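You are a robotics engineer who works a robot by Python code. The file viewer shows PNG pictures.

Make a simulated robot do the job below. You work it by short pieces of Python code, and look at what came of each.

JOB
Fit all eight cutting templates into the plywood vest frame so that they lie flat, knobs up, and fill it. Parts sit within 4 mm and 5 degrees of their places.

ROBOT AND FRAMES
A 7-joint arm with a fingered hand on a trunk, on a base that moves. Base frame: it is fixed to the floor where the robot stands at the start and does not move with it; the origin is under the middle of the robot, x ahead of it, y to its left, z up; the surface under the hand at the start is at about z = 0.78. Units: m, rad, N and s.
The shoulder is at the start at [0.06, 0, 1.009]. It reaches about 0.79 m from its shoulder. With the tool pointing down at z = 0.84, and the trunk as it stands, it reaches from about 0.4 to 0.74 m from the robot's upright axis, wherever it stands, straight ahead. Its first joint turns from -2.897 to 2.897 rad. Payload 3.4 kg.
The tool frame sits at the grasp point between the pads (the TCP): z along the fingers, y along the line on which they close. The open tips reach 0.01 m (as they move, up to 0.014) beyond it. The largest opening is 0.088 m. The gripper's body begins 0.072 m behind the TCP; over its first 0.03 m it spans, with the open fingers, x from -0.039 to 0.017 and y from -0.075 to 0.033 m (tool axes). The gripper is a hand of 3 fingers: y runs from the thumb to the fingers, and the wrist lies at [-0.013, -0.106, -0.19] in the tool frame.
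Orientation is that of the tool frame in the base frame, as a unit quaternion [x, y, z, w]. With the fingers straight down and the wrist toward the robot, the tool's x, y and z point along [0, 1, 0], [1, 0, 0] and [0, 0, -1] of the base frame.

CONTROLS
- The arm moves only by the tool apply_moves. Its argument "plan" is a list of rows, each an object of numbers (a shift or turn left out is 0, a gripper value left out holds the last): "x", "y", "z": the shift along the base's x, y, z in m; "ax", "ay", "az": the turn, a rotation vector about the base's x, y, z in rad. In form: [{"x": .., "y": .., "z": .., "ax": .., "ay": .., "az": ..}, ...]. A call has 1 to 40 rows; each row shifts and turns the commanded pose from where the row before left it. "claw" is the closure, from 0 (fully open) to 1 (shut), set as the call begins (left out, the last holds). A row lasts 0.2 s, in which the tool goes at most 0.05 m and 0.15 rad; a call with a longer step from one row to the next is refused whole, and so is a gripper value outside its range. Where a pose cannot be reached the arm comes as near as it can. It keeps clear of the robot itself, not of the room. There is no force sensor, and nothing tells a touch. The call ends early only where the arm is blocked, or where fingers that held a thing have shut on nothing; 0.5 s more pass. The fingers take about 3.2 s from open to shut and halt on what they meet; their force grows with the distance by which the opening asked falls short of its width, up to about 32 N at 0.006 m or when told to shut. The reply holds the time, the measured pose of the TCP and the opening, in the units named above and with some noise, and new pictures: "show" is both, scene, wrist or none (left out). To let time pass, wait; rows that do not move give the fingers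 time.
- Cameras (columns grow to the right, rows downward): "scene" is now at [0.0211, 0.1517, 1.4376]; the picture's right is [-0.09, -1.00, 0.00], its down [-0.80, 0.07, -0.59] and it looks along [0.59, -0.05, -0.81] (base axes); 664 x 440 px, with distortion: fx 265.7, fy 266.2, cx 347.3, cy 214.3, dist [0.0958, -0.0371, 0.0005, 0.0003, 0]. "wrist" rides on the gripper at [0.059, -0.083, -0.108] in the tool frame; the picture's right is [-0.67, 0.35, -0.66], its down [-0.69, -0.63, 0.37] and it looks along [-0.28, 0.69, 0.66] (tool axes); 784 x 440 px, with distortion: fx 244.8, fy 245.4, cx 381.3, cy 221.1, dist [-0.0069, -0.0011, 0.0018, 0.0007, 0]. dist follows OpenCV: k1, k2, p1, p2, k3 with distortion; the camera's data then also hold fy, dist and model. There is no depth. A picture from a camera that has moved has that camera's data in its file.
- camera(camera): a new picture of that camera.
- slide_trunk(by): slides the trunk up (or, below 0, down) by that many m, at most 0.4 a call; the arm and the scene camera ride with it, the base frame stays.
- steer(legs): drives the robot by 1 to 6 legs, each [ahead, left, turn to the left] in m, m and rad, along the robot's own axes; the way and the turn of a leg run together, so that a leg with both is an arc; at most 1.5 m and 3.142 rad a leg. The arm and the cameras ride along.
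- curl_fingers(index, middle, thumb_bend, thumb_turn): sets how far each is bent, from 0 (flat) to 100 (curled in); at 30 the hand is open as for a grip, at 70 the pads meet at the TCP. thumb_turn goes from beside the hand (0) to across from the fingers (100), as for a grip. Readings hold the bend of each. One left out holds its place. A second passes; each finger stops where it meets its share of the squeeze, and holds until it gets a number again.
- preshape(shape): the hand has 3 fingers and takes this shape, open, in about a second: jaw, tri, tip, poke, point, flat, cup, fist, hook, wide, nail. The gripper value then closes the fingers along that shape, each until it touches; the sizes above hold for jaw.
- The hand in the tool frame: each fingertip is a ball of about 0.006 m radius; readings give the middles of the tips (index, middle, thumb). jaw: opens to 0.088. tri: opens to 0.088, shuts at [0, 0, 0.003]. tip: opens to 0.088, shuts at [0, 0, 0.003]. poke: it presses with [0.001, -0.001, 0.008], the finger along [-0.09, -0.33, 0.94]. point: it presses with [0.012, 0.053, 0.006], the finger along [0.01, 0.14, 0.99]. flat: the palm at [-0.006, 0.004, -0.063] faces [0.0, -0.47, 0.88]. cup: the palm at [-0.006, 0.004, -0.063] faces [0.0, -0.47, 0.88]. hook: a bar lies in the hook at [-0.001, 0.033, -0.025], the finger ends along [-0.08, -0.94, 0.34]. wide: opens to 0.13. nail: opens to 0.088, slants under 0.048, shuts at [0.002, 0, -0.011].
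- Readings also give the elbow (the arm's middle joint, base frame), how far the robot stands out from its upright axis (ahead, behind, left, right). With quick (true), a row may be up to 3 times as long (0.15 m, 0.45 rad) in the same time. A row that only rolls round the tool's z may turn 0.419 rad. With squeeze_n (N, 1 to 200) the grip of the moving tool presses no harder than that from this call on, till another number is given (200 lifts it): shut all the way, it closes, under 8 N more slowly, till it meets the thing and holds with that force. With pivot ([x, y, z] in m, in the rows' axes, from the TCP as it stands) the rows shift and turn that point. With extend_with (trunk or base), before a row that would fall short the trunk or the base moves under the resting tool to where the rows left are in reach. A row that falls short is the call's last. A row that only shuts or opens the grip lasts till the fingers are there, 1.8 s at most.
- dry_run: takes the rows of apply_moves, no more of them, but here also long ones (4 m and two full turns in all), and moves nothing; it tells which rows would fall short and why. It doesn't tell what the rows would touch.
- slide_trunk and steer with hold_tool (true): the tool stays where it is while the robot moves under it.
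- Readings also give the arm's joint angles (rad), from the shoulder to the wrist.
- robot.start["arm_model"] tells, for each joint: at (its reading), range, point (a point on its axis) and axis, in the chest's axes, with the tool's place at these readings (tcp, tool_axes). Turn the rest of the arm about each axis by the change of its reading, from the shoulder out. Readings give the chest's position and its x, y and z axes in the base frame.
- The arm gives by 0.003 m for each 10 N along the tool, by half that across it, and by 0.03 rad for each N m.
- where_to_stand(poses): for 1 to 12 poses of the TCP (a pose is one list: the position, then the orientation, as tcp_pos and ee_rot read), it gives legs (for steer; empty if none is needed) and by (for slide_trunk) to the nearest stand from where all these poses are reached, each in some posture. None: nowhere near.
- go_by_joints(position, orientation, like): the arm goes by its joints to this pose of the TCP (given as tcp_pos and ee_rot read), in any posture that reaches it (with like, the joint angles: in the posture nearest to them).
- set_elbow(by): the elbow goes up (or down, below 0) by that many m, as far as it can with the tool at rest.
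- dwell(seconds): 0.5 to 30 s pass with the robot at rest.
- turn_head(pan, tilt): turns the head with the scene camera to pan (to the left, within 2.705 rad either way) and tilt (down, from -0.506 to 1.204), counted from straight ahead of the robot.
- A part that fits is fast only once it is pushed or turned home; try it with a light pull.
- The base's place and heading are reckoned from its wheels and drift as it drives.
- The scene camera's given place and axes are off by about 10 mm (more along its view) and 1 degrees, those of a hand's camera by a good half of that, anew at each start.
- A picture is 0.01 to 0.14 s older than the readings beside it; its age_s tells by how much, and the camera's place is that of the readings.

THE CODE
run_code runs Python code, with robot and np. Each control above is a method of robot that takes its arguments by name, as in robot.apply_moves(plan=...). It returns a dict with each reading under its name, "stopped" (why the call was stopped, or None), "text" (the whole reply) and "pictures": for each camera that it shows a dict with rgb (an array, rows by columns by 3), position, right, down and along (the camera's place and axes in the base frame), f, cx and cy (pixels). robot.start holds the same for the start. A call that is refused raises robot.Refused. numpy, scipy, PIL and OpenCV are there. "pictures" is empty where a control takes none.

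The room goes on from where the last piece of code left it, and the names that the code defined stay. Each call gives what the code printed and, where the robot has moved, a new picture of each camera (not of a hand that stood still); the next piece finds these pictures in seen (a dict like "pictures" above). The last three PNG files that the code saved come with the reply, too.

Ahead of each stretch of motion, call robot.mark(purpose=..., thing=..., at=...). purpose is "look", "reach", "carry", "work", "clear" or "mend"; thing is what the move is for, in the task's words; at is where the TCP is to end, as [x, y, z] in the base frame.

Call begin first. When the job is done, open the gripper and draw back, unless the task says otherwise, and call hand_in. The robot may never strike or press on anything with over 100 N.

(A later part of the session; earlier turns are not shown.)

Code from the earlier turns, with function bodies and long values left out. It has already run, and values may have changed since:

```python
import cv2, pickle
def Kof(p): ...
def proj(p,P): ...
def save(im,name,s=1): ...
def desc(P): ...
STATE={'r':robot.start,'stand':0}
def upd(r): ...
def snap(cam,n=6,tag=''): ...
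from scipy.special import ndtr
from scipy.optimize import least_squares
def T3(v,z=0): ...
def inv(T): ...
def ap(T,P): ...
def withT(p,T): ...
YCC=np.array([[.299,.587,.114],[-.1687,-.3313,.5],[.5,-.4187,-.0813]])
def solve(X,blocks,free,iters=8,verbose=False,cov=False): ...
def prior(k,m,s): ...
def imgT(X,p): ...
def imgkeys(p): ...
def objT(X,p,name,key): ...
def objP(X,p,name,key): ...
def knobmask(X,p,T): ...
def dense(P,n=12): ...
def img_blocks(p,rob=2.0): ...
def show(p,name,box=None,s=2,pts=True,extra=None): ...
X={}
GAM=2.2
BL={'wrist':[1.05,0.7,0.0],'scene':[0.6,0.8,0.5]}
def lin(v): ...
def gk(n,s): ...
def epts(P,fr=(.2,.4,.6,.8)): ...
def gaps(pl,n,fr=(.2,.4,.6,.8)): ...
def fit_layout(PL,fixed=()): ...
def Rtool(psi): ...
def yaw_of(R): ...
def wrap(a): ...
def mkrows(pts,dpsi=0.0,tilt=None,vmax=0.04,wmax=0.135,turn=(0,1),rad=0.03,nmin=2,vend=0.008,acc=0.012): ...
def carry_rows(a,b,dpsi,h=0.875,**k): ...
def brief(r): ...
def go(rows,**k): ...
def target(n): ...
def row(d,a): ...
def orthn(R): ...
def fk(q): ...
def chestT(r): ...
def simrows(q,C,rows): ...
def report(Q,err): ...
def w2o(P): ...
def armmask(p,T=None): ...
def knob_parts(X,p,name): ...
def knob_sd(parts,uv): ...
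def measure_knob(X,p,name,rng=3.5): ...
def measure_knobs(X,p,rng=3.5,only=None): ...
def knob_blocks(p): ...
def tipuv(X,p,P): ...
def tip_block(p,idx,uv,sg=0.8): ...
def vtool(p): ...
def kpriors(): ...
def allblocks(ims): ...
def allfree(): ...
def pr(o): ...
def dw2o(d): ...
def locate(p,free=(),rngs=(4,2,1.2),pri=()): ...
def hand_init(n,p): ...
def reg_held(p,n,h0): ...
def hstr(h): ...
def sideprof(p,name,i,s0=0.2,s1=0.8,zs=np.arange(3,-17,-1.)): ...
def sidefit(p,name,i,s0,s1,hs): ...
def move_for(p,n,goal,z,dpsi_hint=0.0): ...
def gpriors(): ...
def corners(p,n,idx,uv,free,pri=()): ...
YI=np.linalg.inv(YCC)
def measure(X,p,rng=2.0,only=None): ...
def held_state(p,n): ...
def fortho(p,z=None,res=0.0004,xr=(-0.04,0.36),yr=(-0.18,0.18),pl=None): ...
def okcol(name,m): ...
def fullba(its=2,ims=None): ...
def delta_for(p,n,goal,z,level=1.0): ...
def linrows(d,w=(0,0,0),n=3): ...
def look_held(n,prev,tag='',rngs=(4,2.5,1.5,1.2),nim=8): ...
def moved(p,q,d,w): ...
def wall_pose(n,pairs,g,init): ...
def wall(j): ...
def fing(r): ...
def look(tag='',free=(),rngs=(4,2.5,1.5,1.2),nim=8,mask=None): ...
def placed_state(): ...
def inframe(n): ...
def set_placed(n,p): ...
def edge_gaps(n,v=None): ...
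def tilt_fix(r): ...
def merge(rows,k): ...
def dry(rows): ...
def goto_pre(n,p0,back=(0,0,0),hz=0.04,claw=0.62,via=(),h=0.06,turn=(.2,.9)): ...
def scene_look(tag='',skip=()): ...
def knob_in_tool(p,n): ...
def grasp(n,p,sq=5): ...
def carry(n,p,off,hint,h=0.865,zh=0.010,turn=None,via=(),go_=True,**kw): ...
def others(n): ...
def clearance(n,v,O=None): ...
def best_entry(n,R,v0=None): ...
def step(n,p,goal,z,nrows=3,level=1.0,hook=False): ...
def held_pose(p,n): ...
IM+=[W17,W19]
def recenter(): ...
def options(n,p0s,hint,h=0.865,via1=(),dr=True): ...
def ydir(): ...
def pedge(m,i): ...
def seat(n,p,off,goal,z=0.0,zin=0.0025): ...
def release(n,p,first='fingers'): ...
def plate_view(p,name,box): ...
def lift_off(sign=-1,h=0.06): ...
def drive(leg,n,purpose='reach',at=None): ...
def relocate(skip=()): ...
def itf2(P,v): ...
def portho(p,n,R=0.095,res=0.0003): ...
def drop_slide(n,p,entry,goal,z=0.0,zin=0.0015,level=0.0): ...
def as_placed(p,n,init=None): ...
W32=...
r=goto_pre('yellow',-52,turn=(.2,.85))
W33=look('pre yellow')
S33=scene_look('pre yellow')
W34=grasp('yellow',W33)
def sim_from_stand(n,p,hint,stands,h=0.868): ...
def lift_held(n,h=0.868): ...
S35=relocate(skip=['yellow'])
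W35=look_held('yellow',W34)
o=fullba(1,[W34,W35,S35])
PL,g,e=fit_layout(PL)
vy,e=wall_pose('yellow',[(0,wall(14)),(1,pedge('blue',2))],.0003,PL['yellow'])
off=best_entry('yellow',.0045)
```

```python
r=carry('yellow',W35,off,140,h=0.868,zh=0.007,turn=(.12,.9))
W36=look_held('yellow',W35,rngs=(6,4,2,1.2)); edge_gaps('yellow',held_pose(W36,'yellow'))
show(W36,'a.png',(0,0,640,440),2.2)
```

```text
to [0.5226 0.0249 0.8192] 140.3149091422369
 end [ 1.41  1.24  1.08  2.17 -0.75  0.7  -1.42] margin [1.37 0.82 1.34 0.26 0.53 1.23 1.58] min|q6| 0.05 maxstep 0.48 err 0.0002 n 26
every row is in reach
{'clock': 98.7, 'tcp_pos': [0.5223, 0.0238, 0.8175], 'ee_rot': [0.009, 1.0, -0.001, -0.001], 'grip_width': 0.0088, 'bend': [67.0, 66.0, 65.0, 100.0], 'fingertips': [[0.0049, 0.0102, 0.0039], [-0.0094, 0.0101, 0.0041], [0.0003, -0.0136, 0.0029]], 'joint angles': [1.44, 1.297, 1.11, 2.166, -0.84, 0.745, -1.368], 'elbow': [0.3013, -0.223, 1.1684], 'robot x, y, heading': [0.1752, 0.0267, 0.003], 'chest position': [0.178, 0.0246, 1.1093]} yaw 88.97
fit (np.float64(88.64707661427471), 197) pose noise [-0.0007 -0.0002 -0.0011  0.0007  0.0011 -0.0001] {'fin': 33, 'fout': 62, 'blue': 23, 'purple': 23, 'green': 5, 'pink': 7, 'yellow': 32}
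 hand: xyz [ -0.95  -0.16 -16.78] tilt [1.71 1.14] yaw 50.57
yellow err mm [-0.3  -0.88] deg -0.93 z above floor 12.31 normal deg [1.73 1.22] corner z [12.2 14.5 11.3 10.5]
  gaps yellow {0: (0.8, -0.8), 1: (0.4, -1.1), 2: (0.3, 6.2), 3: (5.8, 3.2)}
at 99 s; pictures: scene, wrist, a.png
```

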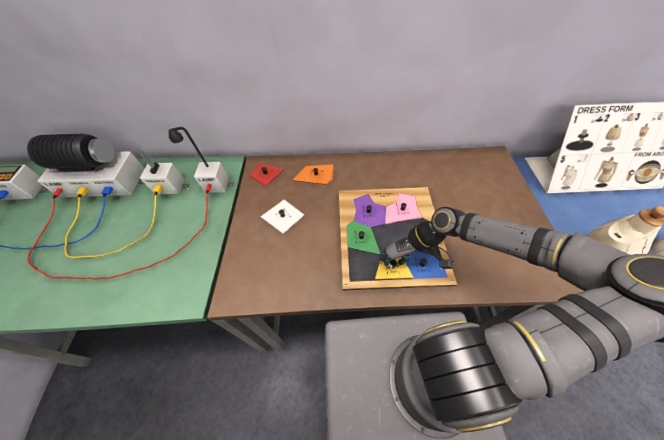

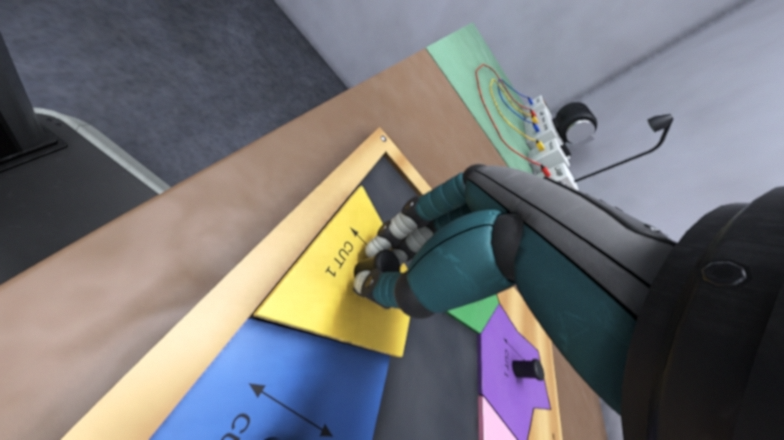

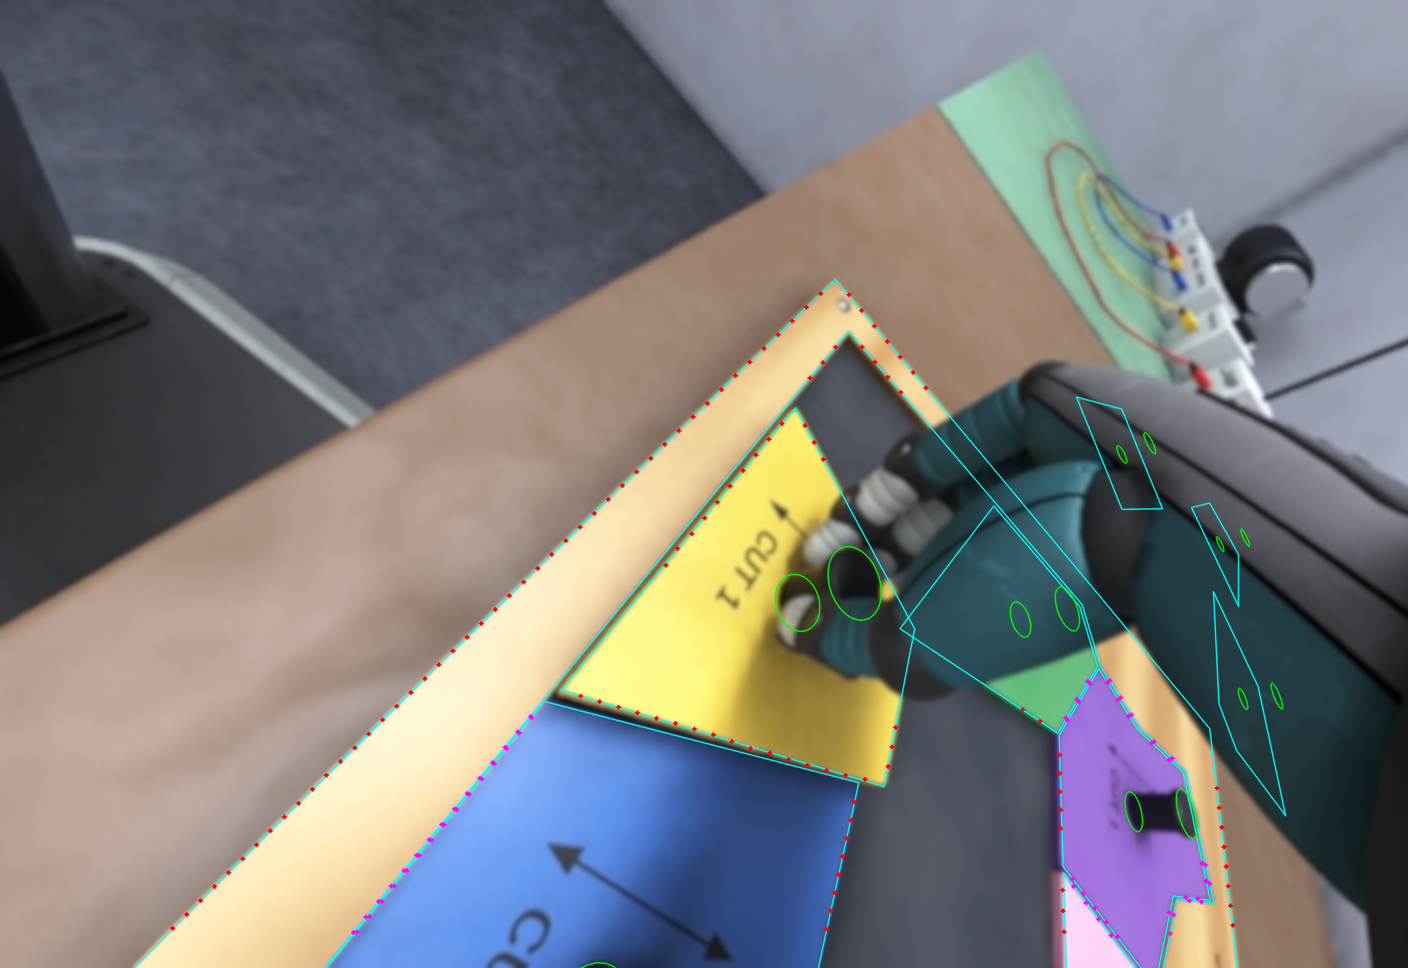

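```python
show(W36,'a.png',(240,170,430,370),6,pts=True)
save(np.concatenate([W34['rgb'][170:370,240:430],W36['rgb'][170:370,240:430]],1),'b.png',4)
for m in W36['M']['yellow']: print(m['e'],round(m['d'],2),round(m['w'],1),round(m['rms'],1),m.get('busy'),(m['C']@YI.T).round().astype(int).tolist())
```

```text
0 0.21 1.0 1.3 True [[249, 232, 106], [161, 124, 104], [300, 268, 202]]
0 0.2 1.1 1.0 True [[251, 233, 108], [172, 131, 96], [288, 241, 182]]
0 0.16 1.1 1.2 True [[249, 230, 108], [157, 117, 85], [284, 238, 180]]
0 0.08 1.1 1.4 True [[248, 229, 109], [159, 120, 81], [279, 233, 177]]
0 0.14 1.2 1.1 True [[250, 233, 111], [162, 119, 77], [281, 234, 178]]
0 -0.13 1.2 1.0 True [[252, 236, 115], [204, 164, 96], [279, 233, 180]]
0 -0.28 1.3 1.1 True [[253, 240, 124], [217, 177, 102], [278, 232, 180]]
0 -0.37 1.3 1.3 True [[253, 243, 127], [222, 180, 100], [275, 231, 180]]
0 0.38 1.3 2.2 True [[246, 225, 118], [25, 12, 7], [270, 226, 176]]
0 -0.43 1.4 1.5 True [[252, 239, 126], [205, 160, 87], [277, 235, 185]]
1 -0.02 2.0 2.5 True [[252, 246, 143], [170, 151, 106], [48, 69, 120]]
1 -0.03 1.9 2.3 True [[255, 247, 139], [164, 145, 105], [55, 79, 140]]
1 -0.15 1.9 2.2 True [[253, 246, 135], [152, 137, 109], [53, 76, 135]]
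1 -0.13 1.8 1.9 True [[251, 244, 132], [153, 138, 113], [55, 78, 136]]
1 -0.18 1.8 1.6 True [[254, 246, 131], [149, 134, 104], [60, 86, 151]]
1 -0.46 1.8 1.3 True [[255, 248, 128], [157, 142, 103], [55, 80, 142]]
1 -0.47 1.7 1.1 True [[252, 240, 117], [165, 146, 95], [50, 74, 128]]
1 -0.44 1.7 0.4 True [[241, 218, 94], [153, 136, 88], [48, 72, 126]]
1 0.05 1.7 0.6 True [[207, 178, 74], [97, 92, 78], [46, 73, 129]]
1 0.71 1.6 0.8 True [[183, 156, 67], [57, 57, 69], [43, 67, 117]]
1 0.27 1.6 0.5 True [[166, 142, 60], [64, 62, 59], [40, 61, 103]]
1 0.53 1.6 0.6 True [[165, 141, 62], [46, 47, 53], [37, 56, 94]]
1 0.6 1.5 0.5 True [[161, 137, 61], [45, 44, 56], [37, 56, 96]]
1 0.42 1.5 0.5 True [[162, 139, 62], [49, 51, 61], [39, 59, 100]]
1 0.13 1.5 0.4 True [[179, 154, 67], [78, 77, 77], [44, 68, 118]]
1 -0.71 1.4 0.3 True [[213, 184, 78], [148, 127, 58], [59, 68, 89]]
2 0.03 0 0.6 None [[248, 224, 97], [149, 134, 58], [76, 81, 94]]
2 0.07 0 0.5 None [[250, 227, 98], [150, 136, 59], [74, 79, 92]]
2 0.02 0 0.4 None [[248, 226, 98], [149, 135, 59], [69, 73, 85]]
3 0.05 0 0.2 None [[254, 235, 103], [152, 141, 62], [79, 83, 93]]
3 0.06 0 0.3 None [[255, 240, 108], [153, 144, 65], [82, 85, 97]]
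3 0.0 0 0.3 None [[255, 241, 111], [153, 145, 66], [79, 82, 92]]
at 99 s; pictures: a.png, b.png
```

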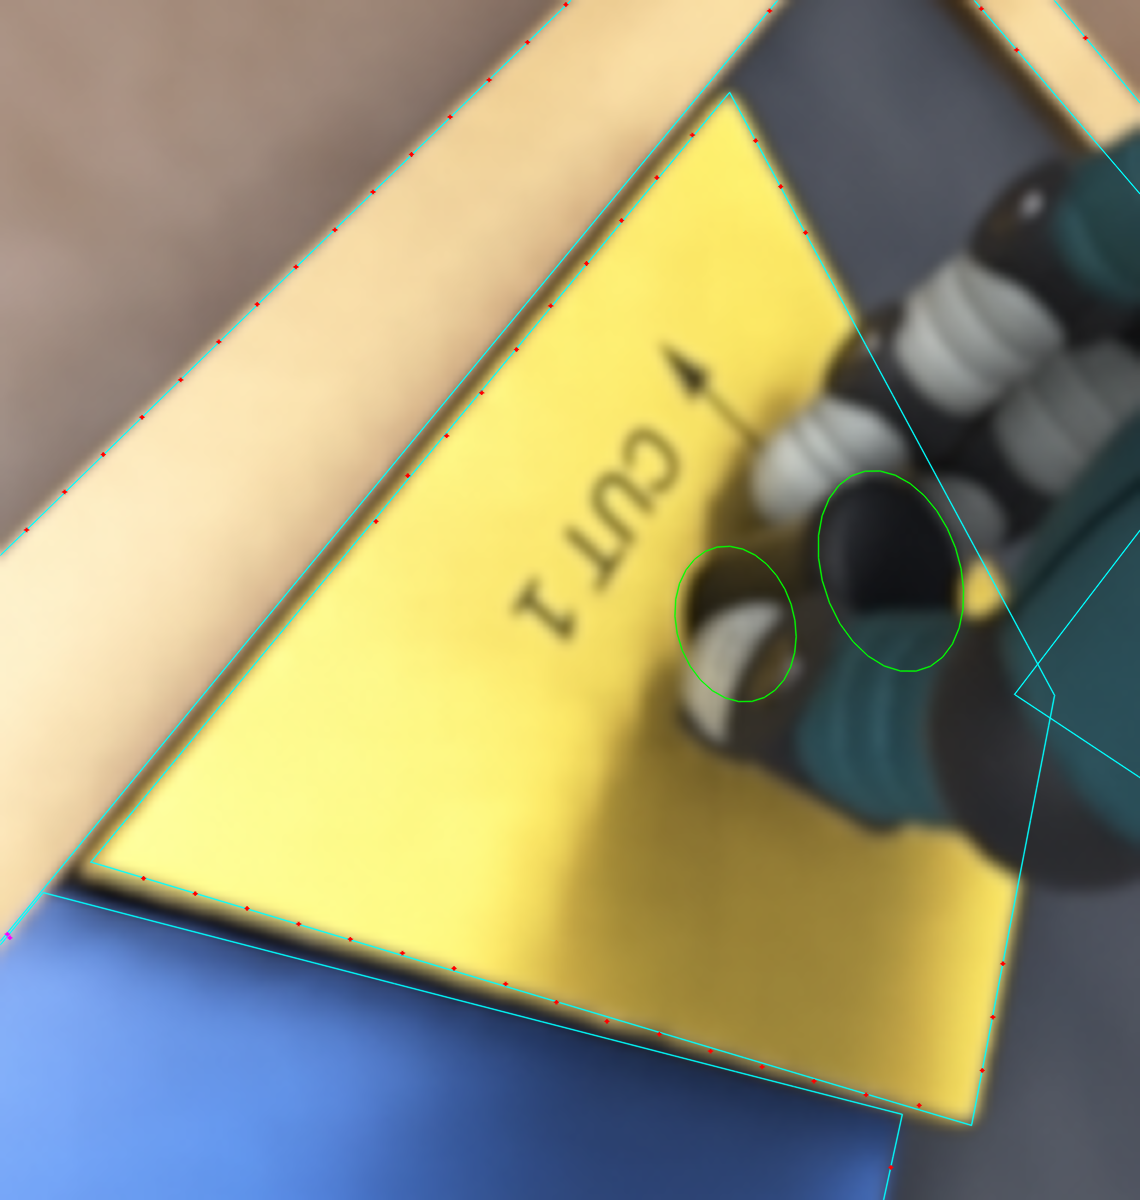

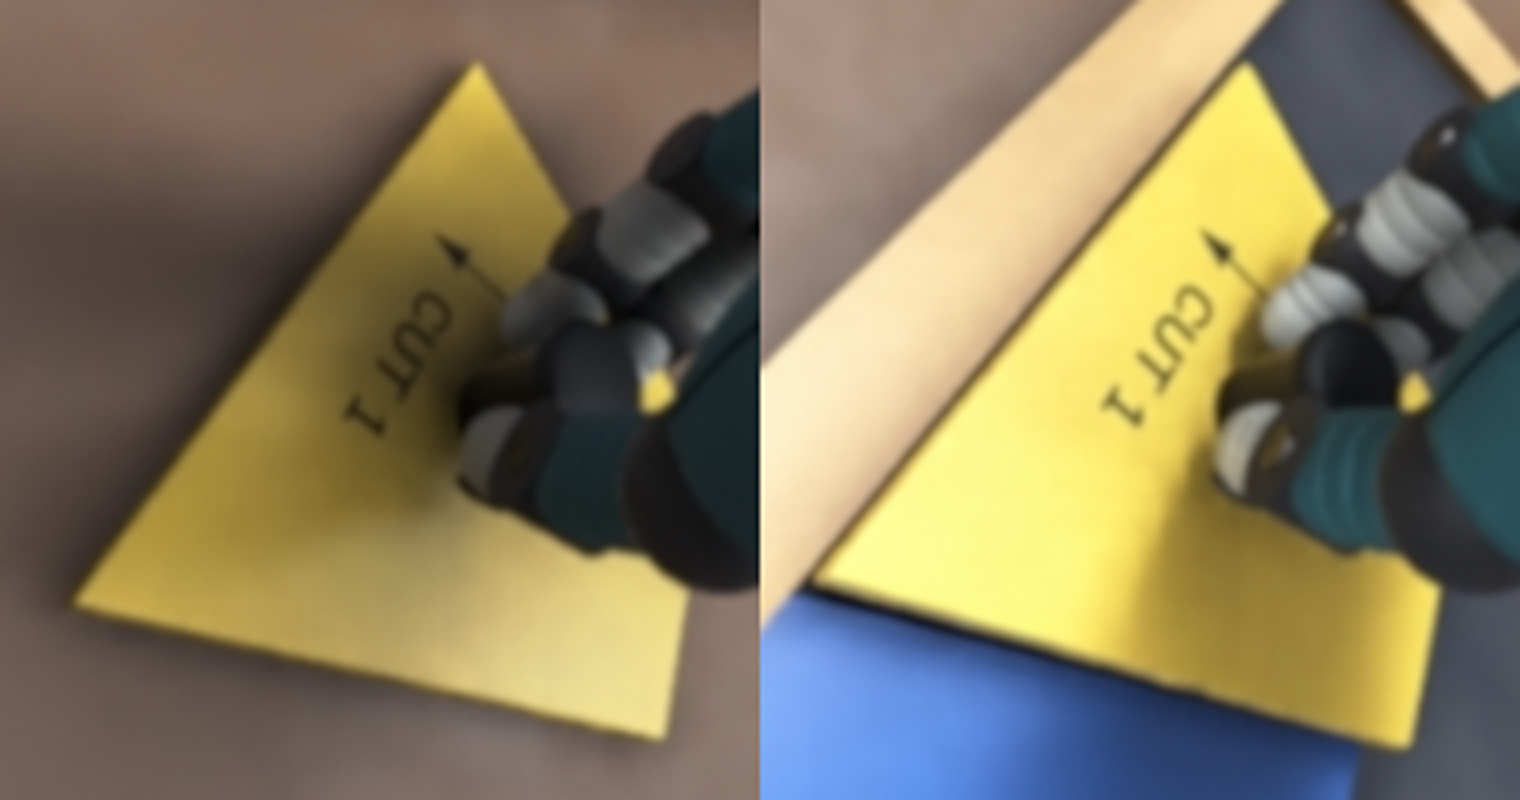

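```python
src=r'''
def fit_busy(ds,v,w,e2):
    bl=BL['wrist']; s=bl[0]; y=v@YCC.T; n=len(ds); top=v[:2].mean(0); top=np.where(top>252,275,top)
    def res(t):
        x=ds-t[0]; a=ndtr(x/s); b=ndtr((x-w)/s); x2=ds-max(t[1],t[0]+w); c=ndtr(x2/s); tau=5.
        ao=np.exp(-x2/tau+s*s/2/tau**2)*ndtr(x2/s-s/tau)
        L=(1-a)[:,None]*lin(t[2:5])+(a-b)[:,None]*lin(t[2:5]*t[5])+(b-c)[:,None]*lin(t[6:9])+(c-t[12]*ao)[:,None]*lin(t[9:12])
        m=(255*np.clip(L,1e-5,1)**(1/GAM))@YCC.T
        m[:,1:]=gk(n,bl[1])@m[:,1:]; m[:,0]=np.minimum(m[:,0]+bl[2]*(m[:,0]-gk(n,1.0)@m[:,0]),255)
        return np.r_[(m-y).ravel(),(t[1]-e2)/0.3,(t[2:5]-top)/15,(t[5]-0.5)/0.07,(t[6:9]-30)/12,(t[12]-0.3)/0.25]
    o=least_squares(res,np.r_[0,max(e2,w+.1),top,.5,30,30,30,v[-2:].mean(0),.3],method='lm',x_scale=[.3,.3,10,10,10,.1,10,10,10,10,10,10,.1],max_nfev=400)
    return o.x[0],np.sqrt((o.fun[:y.size]**2).mean())
def measure_held_busy(p,n):
    T=imgT(X,p); q=withT(p,T); P=objP(X,p,n,p['objs'][n]); H,W=p['rgb'].shape[:2]; base=p['mask']|knobmask(X,p,T)
    E=np.concatenate([proj(q,dense(objP(X,p,m,k),250)) for m,k in p['objs'].items() if m=='fin' or k.startswith('p_')]); out=[]
    for i in range(len(P)):
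        A,B=P[i],P[(i+1)%len(P)]; L=np.linalg.norm(B-A); no=np.cross(B-A,[0,0,1.]); no/=np.linalg.norm(no)
        for sc in np.arange(.008,L-.006,.006):
            Xs=A+(np.linspace(sc-.003,sc+.003,9)/L)[:,None]*(B-A); u=proj(q,Xs); t=u[-1]-u[0]; t/=np.linalg.norm(t); nn=np.array([t[1],-t[0]])
            e=proj(q,[Xs[4]+no*.001,Xs[4]-[0,0,X['th'][0]]])-u[4]
            if e[0]@nn<0: nn=-nn
            w=max(0,e[1]@nn); dd=E-u[4]; s=dd@nn; ok=(np.abs(dd@t)<2)&(s>w-0.5)&(s<w+6)
            if not ok.any(): continue
            e2=s[ok].min(); ds=np.arange(-4.5,e2+4.5,.5); G=(u[:,None]+ds[None,:,None]*nn).astype(np.float32)
            if G.min()<2 or G[...,0].max()>W-3 or G[...,1].max()>H-3 or base[np.round(G[...,1]).astype(int),np.round(G[...,0]).astype(int)].any(): continue
            v=cv2.remap(p['rgbf'],G[...,0].copy(),G[...,1].copy(),cv2.INTER_CUBIC).mean(0)
            d,rms=fit_busy(ds,v,w,e2)
            if abs(d)>2.5 or rms>3: continue
            um=u[4]+d*nn; nd=cv2.undistortPointsIter(um.reshape(1,1,2),Kof(p),np.array(p['dist'],float),None,None,(3,50,1e-9)).ravel()
            out.append(dict(e=i,uv=um,nd=np.r_[nd,1],sg=0.4,d=d,w=w,rms=rms,kind='gap',n=nn,busy2=True))
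    p['M'][n]=[m for m in p['M'].get(n,[]) if not m.get('busy') and not m.get('busy2')]+out
MRES=0.00025; MR=0.04
def marks_img(p,n,ang):
    T=imgT(X,p); To=objT(X,p,n,p['objs'][n])@T3([0,0,ang]); q=withT(p,inv(To)@T)
    g=np.arange(MR,-MR,-MRES); A,B=np.meshgrid(g,g,indexing='ij'); uv=proj(q,np.c_[A.ravel(),B.ravel(),np.full(A.size,X['th'][0])]).astype(np.float32)
    u,v=uv[:,0].reshape(A.shape),uv[:,1].reshape(A.shape)
    I=cv2.remap(lin(p['rgbf']@YCC[0]).astype(np.float32),u,v,cv2.INTER_CUBIC); m=cv2.remap((p['mask']|knobmask(X,{**p,'objs':{n:p['objs'][n]}},T)).astype(np.uint8),u,v,cv2.INTER_NEAREST)
    bg=cv2.GaussianBlur(cv2.morphologyEx(I,cv2.MORPH_CLOSE,cv2.getStructuringElement(cv2.MORPH_ELLIPSE,(25,25))),(0,0),1.5)
    return np.clip(1-I/np.maximum(bg,1e-3),0,1).astype(np.float32),m>0,To
def measure_marks(p,n,ref):
    ang=-PL[n][2]; D0,m0,_=marks_img(ref,n,ang); D,m,To=marks_img(p,n,ang); out=[]; S=8
    bad=cv2.dilate((m0|m).astype(np.uint8),np.ones((7,7),np.uint8))>0
    for c,h in [((.021,.018),(.007,.005)),((-.021,.018),(.007,.005)),((-.019,.004),(.006,.008)),((-.019,-.012),(.006,.008))]:
        r0,r1,c0,c1=[int(round(x/MRES)) for x in (MR-c[0]-h[0],MR-c[0]+h[0],MR-c[1]-h[1],MR-c[1]+h[1])]
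        wt=(~bad[r0:r1,c0:c1]); t=D0[r0:r1,c0:c1][wt]
        if wt.mean()<0.6 or t.max()<0.2: continue
        t=(t-t.mean())/t.std(); C=np.zeros((2*S+1,2*S+1))
        for a in range(-S,S+1):
            for b in range(-S,S+1):
                x=D[r0+a:r1+a,c0+b:c1+b][wt]; C[a+S,b+S]=(x*t).mean()/(x.std()+1e-6)
        a,b=np.unravel_index(C.argmax(),C.shape)
        if C.max()<0.8 or min(a,b)==0 or max(a,b)==2*S: continue
        g=np.array([C[a+1,b]-C[a-1,b],C[a,b+1]-C[a,b-1]])/2; xy=(C[a+1,b+1]+C[a-1,b-1]-C[a+1,b-1]-C[a-1,b+1])/4
        sh=np.array([a-S,b-S])-np.linalg.solve([[C[a+1,b]-2*C[a,b]+C[a-1,b],xy],[xy,C[a,b+1]-2*C[a,b]+C[a,b-1]]],g)
        uv=proj(withT(p,imgT(X,p)),ap(To,np.r_[np.array(c)-sh*MRES,X['th'][0]]))[0]
        out.append((ap(T3([0,0,ang]),np.r_[c,X['th'][0]]),uv,C.max(),sh*MRES*1000))
    return out
REF={}
def set_ref(p,n):
    k=p['objs'][n]
    def fn(X):
        To=objT(X,p,n,k); return np.r_[(To[2,3]-X['zt'][0]-.0001)/.0002,To[:2,2]/.004]
    p['extra']=[prior(k,X[k],[.005]*3+[.1]*3),(imgkeys(p)+[k,'zt'],fn,0)]; locate(p,[k],(1.2,)); REF[n]=p; print(' ref hand:',hstr(X[k]))
def refine_held(p,n,sz=0.0004):
    k=p['objs'][n]; ref=REF[n]; kr=ref['objs'][n]
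    for it in range(3):
        measure(X,p,1.5); measure_held_busy(p,n); mk=measure_marks(p,n,ref)
        p['extra']=[([k,kr],lambda X:(X[k]-X[kr])/[.003,.003,sz,.05,.05,.1],0)]
        if mk:
            P=np.array([m[0] for m in mk]); uv=np.array([m[1] for m in mk])
            p['extra'].append((imgkeys(p)+[k],lambda X,P=P,uv=uv:((proj(withT(p,imgT(X,p)),ap(objT(X,p,n,k),P))-uv)/0.12).ravel(),3.0))
        o=solve(X,img_blocks(p,2),['n%d'%p['id'],k],10,cov=True)
    print(' refined',round(o[0]),o[1],'marks',[(round(m[2],2),m[3].round(2).tolist()) for m in mk],'edge res',{e:(sum(m['e']==e for m in p['M'][n]),round(float(np.mean([m['d'] for m in p['M'][n] if m['e']==e])),2)) for e in set(m['e'] for m in p['M'][n])})
    print(' hand:',hstr(X[k]),'sd',hstr(o[2][k]))
def look_held(n,prev,tag='',rngs=(4,2.5,1.5),nim=8):
    p=snap('wrist',nim,tag); k=reg_held(p,n,X[prev['objs'][n]]); p['extra']=[prior(k,X[k],[.002,.002,.0005,.03,.03,.1])]
    c=locate(p,[k],rngs); print('fit',round(c[0]),c[1],{a:len(b) for a,b in p['M'].items()}); refine_held(p,n); held_state(p,n)
    return p
'''
open('lib7.py','w').write(src); exec(src)
set_ref(W34,'yellow'); refine_held(W35,'yellow'); refine_held(W36,'yellow'); held_state(W36,'yellow'); edge_gaps('yellow',held_pose(W36,'yellow'))
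show(W36,'a.png',(240,170,430,370),6,pts=True)
save(np.concatenate([(marks_img(p,'yellow',-PL['yellow'][2])[0]*255).astype(np.uint8) for p in (W34,W36)],1),'b.png',2)
```

```text
ref hand: xyz [  0.42  -1.84 -18.42] tilt [-0.18 -0.07] yaw 53.15
 refined 31 169 marks [(np.float64(1.0), [0.03, -0.04]), (np.float64(1.0), [0.04, -0.01]), (np.float64(1.0), [0.06, 0.01])] edge res {0: (14, 0.03), 1: (10, 0.03), 2: (2, 0.14), 3: (3, 0.03)}
 hand: xyz [ -0.09  -1.82 -18.12] tilt [ 0.57 -0.43] yaw 51.63 sd xyz [0.08 0.06 0.13] tilt [0.13 0.14] yaw 0.05
 refined 121 206 marks [(np.float64(0.99), [-0.03, -0.11]), (np.float64(0.99), [0.01, -0.01]), (np.float64(0.99), [-0.1, 0.07])] edge res {0: (16, 0.19), 1: (13, 0.11), 2: (3, 0.04), 3: (3, 0.03)}
 hand: xyz [ -0.67  -0.56 -17.23] tilt [1.73 1.04] yaw 50.59 sd xyz [0.12 0.07 0.15] tilt [0.14 0.15] yaw 0.09
yellow err mm [ 0.1 -0.6] deg -0.90 z above floor 11.86 normal deg [1.75 1.11] corner z [11.8 14.  10.8 10. ]
  gaps yellow {0: (1.2, -0.4), 1: (0.5, -0.9), 2: (0.5, 5.8), 3: (5.3, 3.6)}
at 99 s; pictures: a.png, b.png
```

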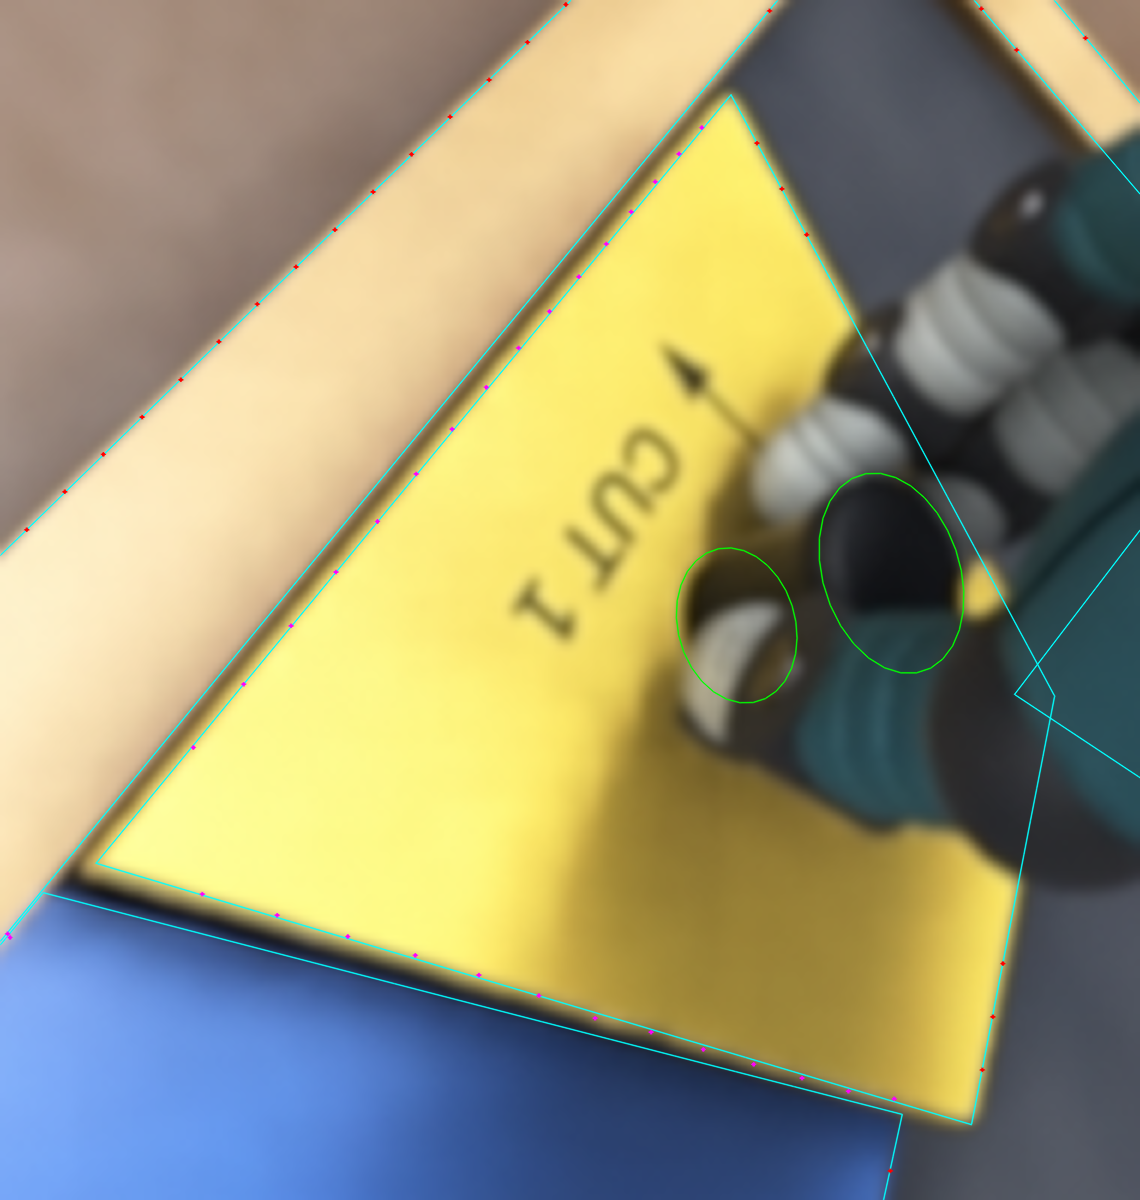

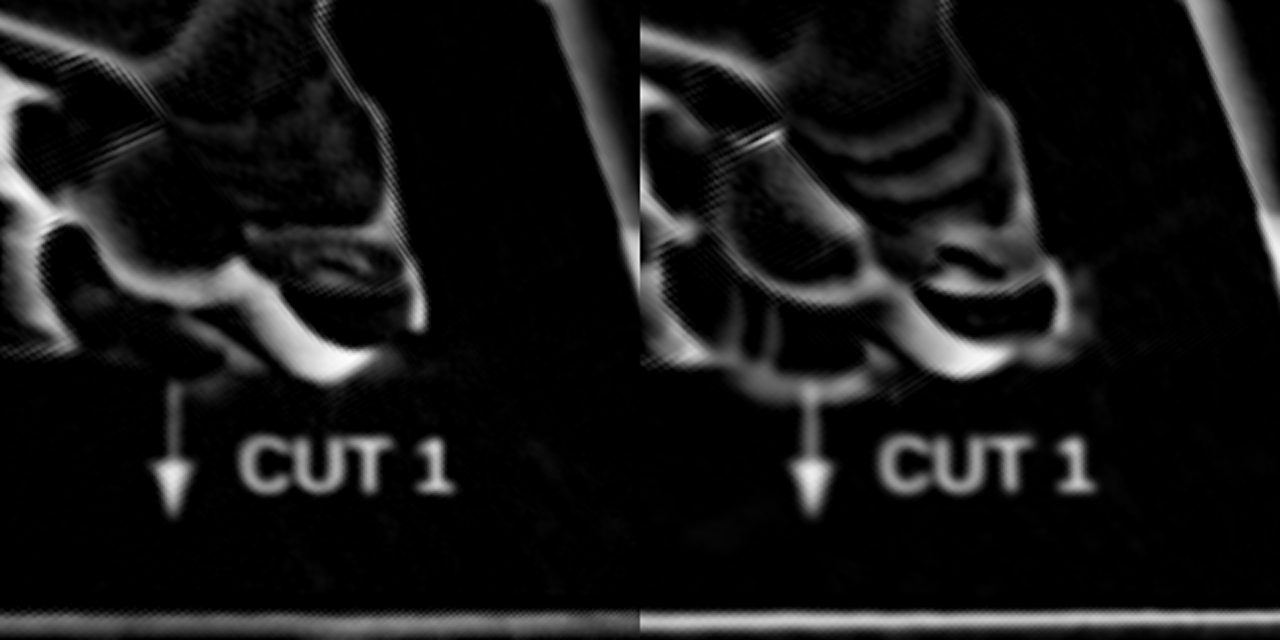

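```python
refine_held(W36,'yellow',0.0002); held_state(W36,'yellow')
W37=step('yellow',W36,PL['yellow']+off,0.0070,nrows=2); print('clearance',clearance('yellow',held_pose(W37,'yellow')))
save(W37['rgb'][150:380,220:440],'a.png',5)
```

```text
refined 130 206 marks [(np.float64(0.99), [-0.04, -0.19]), (np.float64(0.99), [-0.0, -0.07]), (np.float64(0.99), [-0.13, 0.02])] edge res {0: (16, 0.28), 1: (13, 0.44), 2: (3, 0.06), 3: (3, 0.02)}
 hand: xyz [ -0.27  -0.77 -17.73] tilt [1.38 0.67] yaw 50.67 sd xyz [0.11 0.06 0.13] tilt [0.13 0.14] yaw 0.09
yellow err mm [ 0.31 -0.2 ] deg -0.82 z above floor 11.36 normal deg [1.41 0.75] corner z [11.5 12.9 10.4 10. ]
99.6 [67.0, 66.0, 65.0, 100.0] [[0.0049, 0.0102, 0.0039], [-0.0094, 0.0101, 0.0041], [0.0003, -0.0136, 0.0029]] 0.0088 [0.5224, 0.0251, 0.8131]
fit 95 185 {'fin': 33, 'fout': 61, 'blue': 22, 'purple': 24, 'green': 5, 'pink': 6, 'yellow': 22}
 refined 98 207 marks [(np.float64(0.99), [-0.12, -0.13]), (np.float64(0.99), [-0.03, -0.01]), (np.float64(0.99), [-0.13, 0.08])] edge res {0: (16, 0.25), 1: (16, 0.04), 2: (3, 0.03), 3: (3, 0.02)}
 hand: xyz [  0.03  -0.82 -17.95] tilt [1.34 0.55] yaw 50.89 sd xyz [0.1  0.07 0.13] tilt [0.13 0.14] yaw 0.07
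yellow err mm [1.   2.61] deg 0.01 z above floor 7.48 normal deg [-0.11 -0.33] corner z [7.7 7.1 7.4 7.7]
 asked [ 0.53  1.82 -4.38] [ 0.72 -1.42  0.82] got [ 0.25  2.18 -3.69] [ 0.92 -1.5   0.61] read [ 0.1  1.3 -4.4]
  gaps yellow {0: (1.3, 1.3), 1: (2.5, 2.4), 2: (4.6, 2.1), 3: (3.9, 3.6)}
clearance 0.001256794699645718
at 100 s; pictures: scene, wrist, a.png
```

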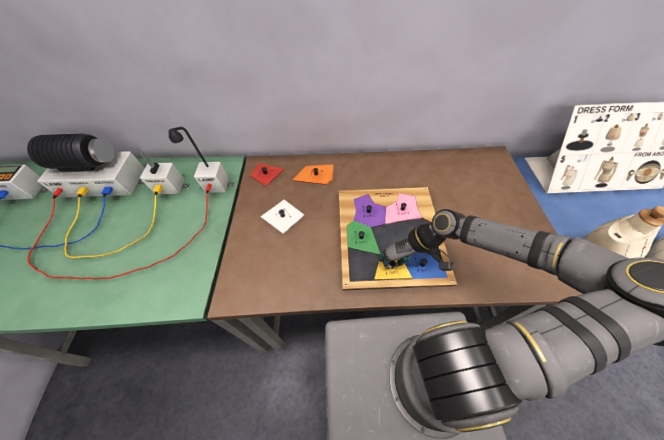

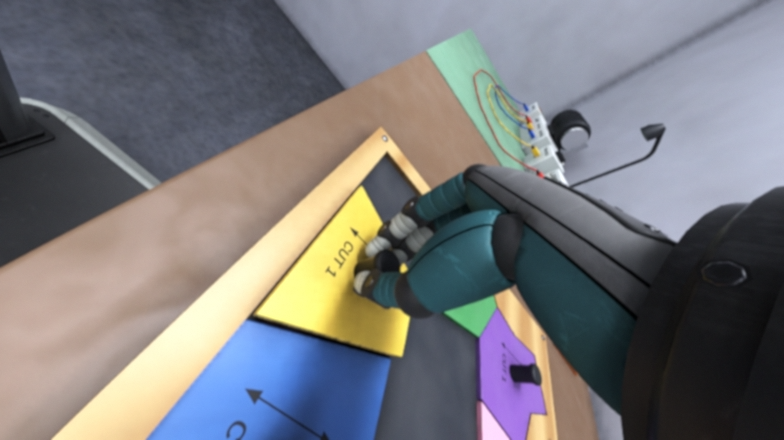

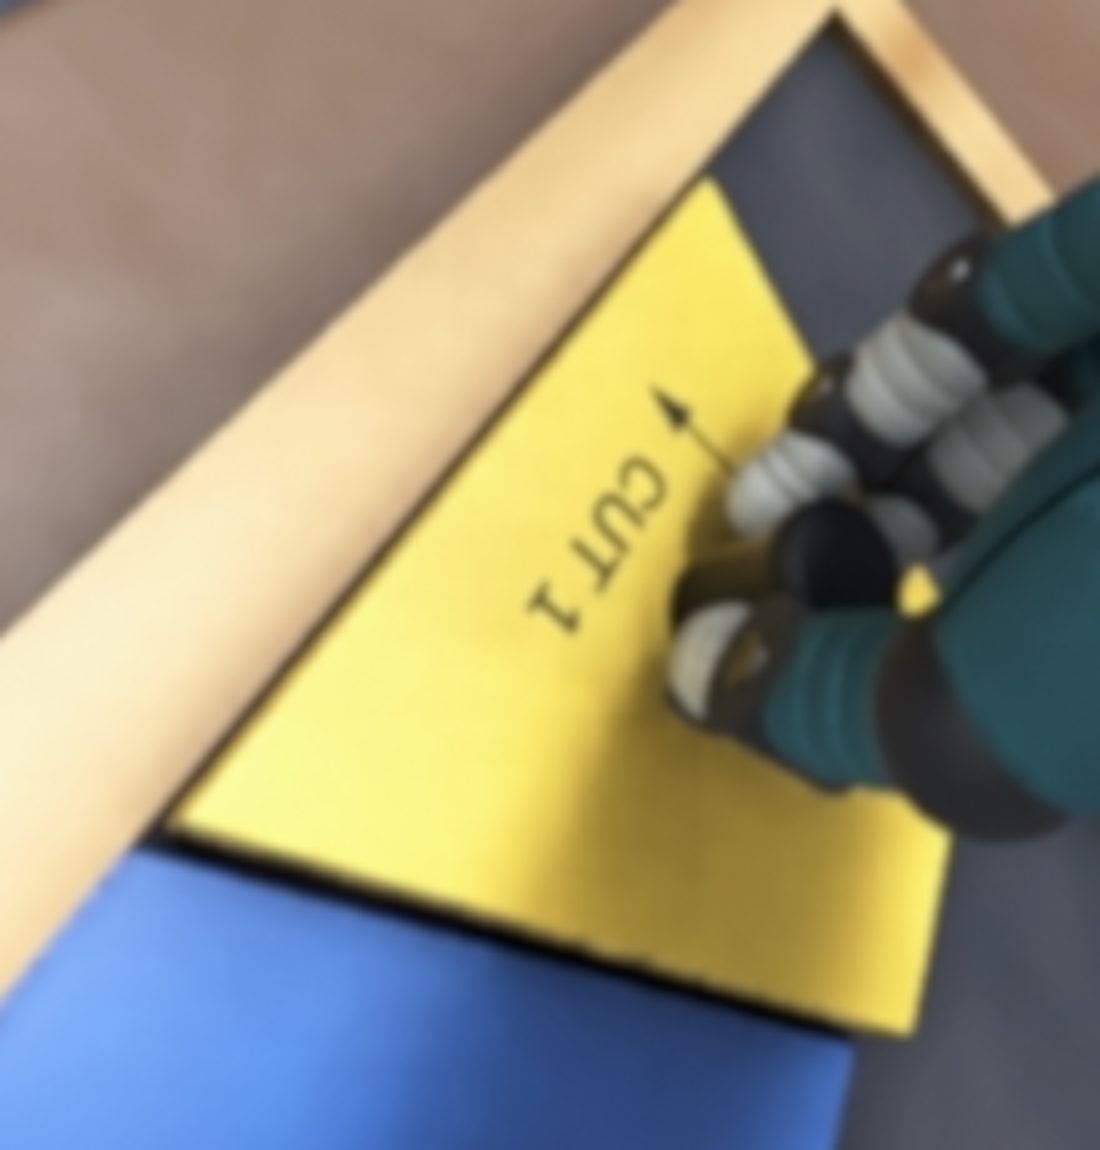

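```python
W38=drop_slide('yellow',W37,PL['yellow']+[.0012,.0024,0],PL['yellow']+[-.0004,-.0006,0])
v=as_placed(W38,'yellow')
save(W38['rgb'][150:380,220:440],'a.png',5)
```

```text
101.1 [67.0, 66.0, 65.0, 100.0] [[0.0055, 0.0098, 0.0029], [-0.0094, 0.0101, 0.0041], [0.0009, -0.0119, 0.0015]] 0.009 [0.5213, 0.0224, 0.807]
fit 101 199 {'fin': 33, 'fout': 62, 'blue': 20, 'purple': 23, 'green': 6, 'pink': 7, 'yellow': 36}
 refined 97 188 marks [(np.float64(0.99), [-0.0, -0.12]), (np.float64(0.99), [0.04, -0.03]), (np.float64(0.99), [-0.04, 0.07])] edge res {1: (13, 0.05), 2: (3, 0.04), 3: (3, 0.02)}
 hand: xyz [  0.32  -1.28 -17.84] tilt [0.87 0.53] yaw 50.96 sd xyz [0.11 0.08 0.15] tilt [0.14 0.15] yaw 0.12
yellow err mm [0.1  0.41] deg 0.10 z above floor 1.35 normal deg [-0.6 -0.4] corner z [1.4 0.6 1.7 2. ]
 asked [-1.48 -3.17 -7.48] [ 0.    0.   -0.01] got [-1.43 -2.46 -6.25] [ 0.03 -0.02  0.01] read [-1.1 -2.7 -6.1]
  gaps yellow {0: (0.3, 0.5), 1: (0.6, 0.7), 2: (2.4, 4.4), 3: (5.0, 2.6)}
flat fit (np.float64(141.80660759289168), 199) {'fin': 53, 'fout': 62, 'blue': 24, 'purple': 22, 'green': 6, 'pink': 7, 'yellow': 16} err [0.   0.69] 0.01
  gaps yellow {0: (0.3, 0.3), 1: (1.0, 0.9), 2: (2.5, 4.2), 3: (5.0, 2.6)}
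at 101 s; pictures: scene, wrist, a.png
```

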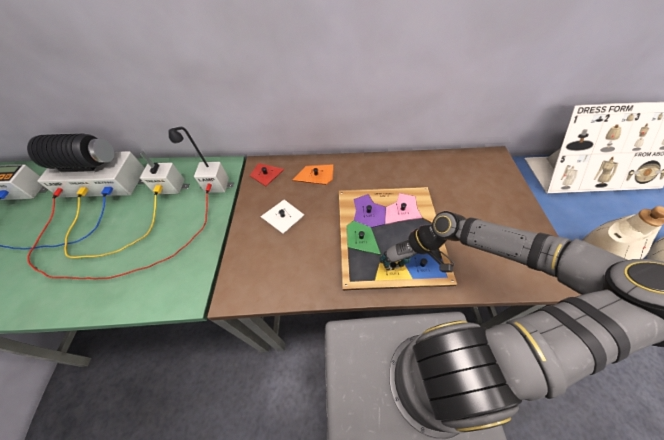

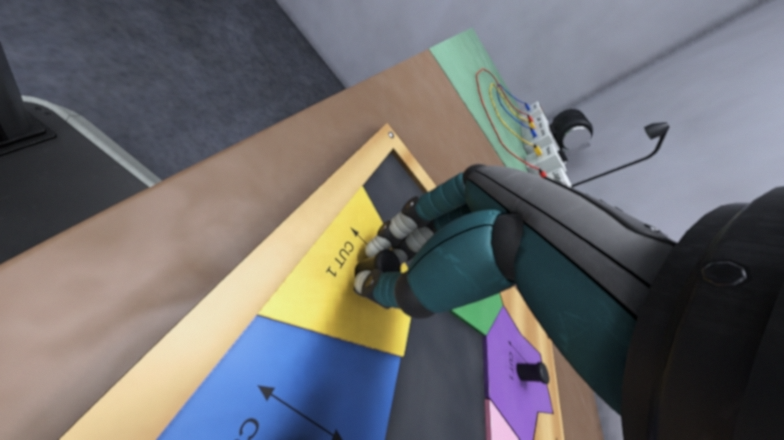

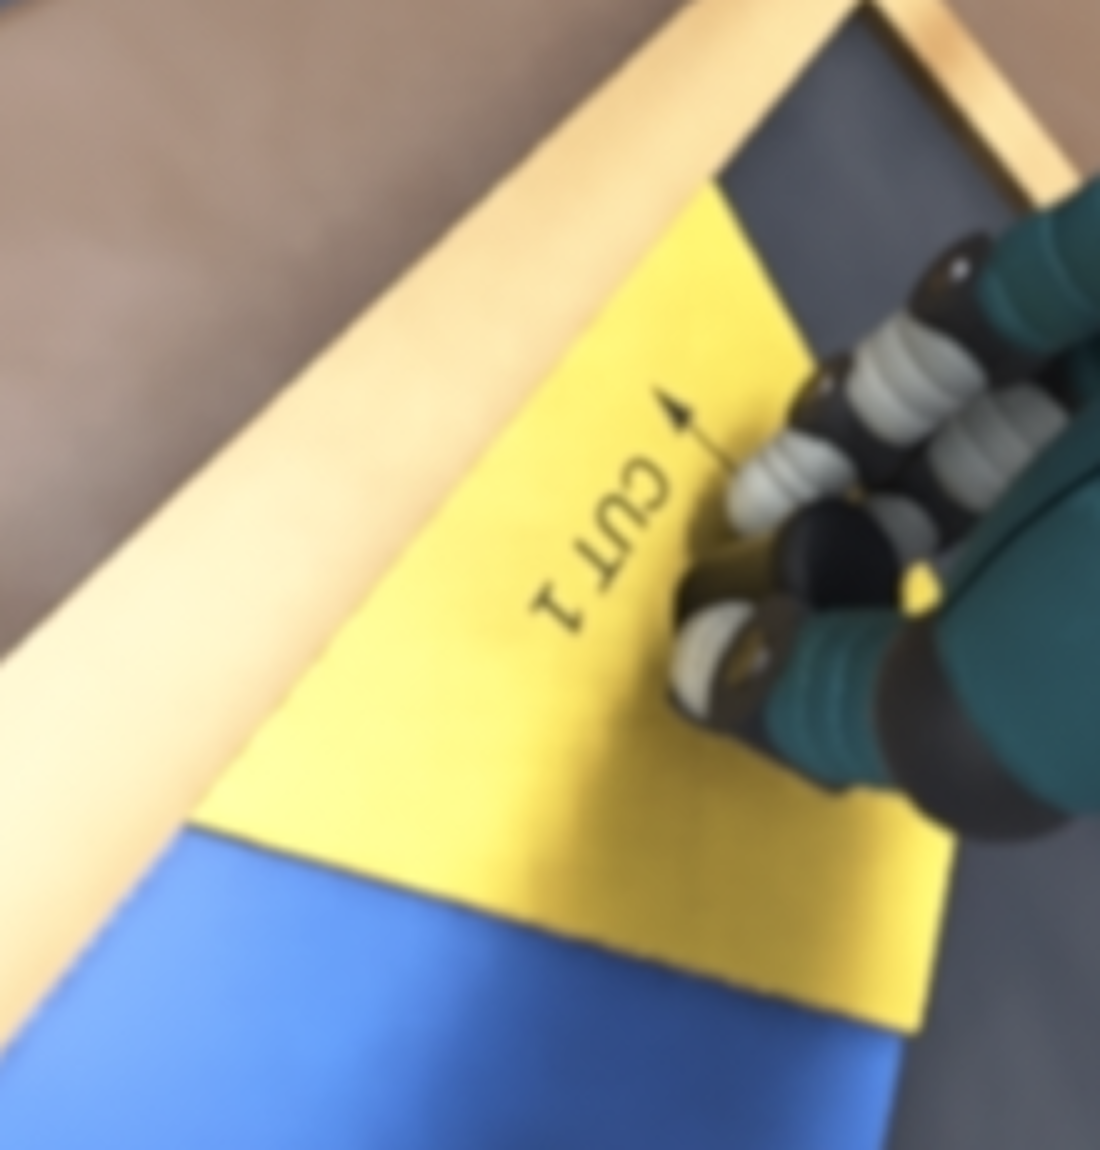

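```python
r=upd(robot.apply_moves(plan=linrows([0,-.0003,-.0012],n=1))); fing(r)
W39=release('yellow',W38,'thumb')
save(W39['rgb'][150:380,220:440],'a.png',5)
```

```text
101.9 [67.0, 65.0, 65.0, 100.0] [[0.0055, 0.0098, 0.0029], [-0.0094, 0.0101, 0.0041], [0.0007, -0.0119, 0.0018]] 0.0091 [0.5206, 0.0221, 0.8057]
102.9 [65.0, 64.0, 59.0, 100.0] [[0.0055, 0.0098, 0.0049], [-0.0085, 0.0109, 0.004], [-0.0008, -0.0214, 0.0027]] 0.0181 [0.5202, 0.0218, 0.8055]
fit (np.float64(156.43450740154353), 208) pose noise [ 0.      0.0004 -0.0005 -0.0008  0.0012  0.0004] {'fin': 53, 'fout': 62, 'blue': 29, 'purple': 23, 'green': 4, 'pink': 7, 'yellow': 21}
   blue err mm [-0.84 -0.77] deg 0.34
   purple err mm [0.65 0.44] deg -0.10
   green err mm [0.46 0.18] deg 0.15
   pink err mm [ 0.64 -0.63] deg -0.07
   yellow err mm [-0.17  0.64] deg 0.48
  gaps yellow {0: (-0.3, 0.6), 1: (0.6, 1.2), 2: (2.9, 4.2), 3: (5.3, 2.0)}
at 103 s; pictures: scene, wrist, a.png
```

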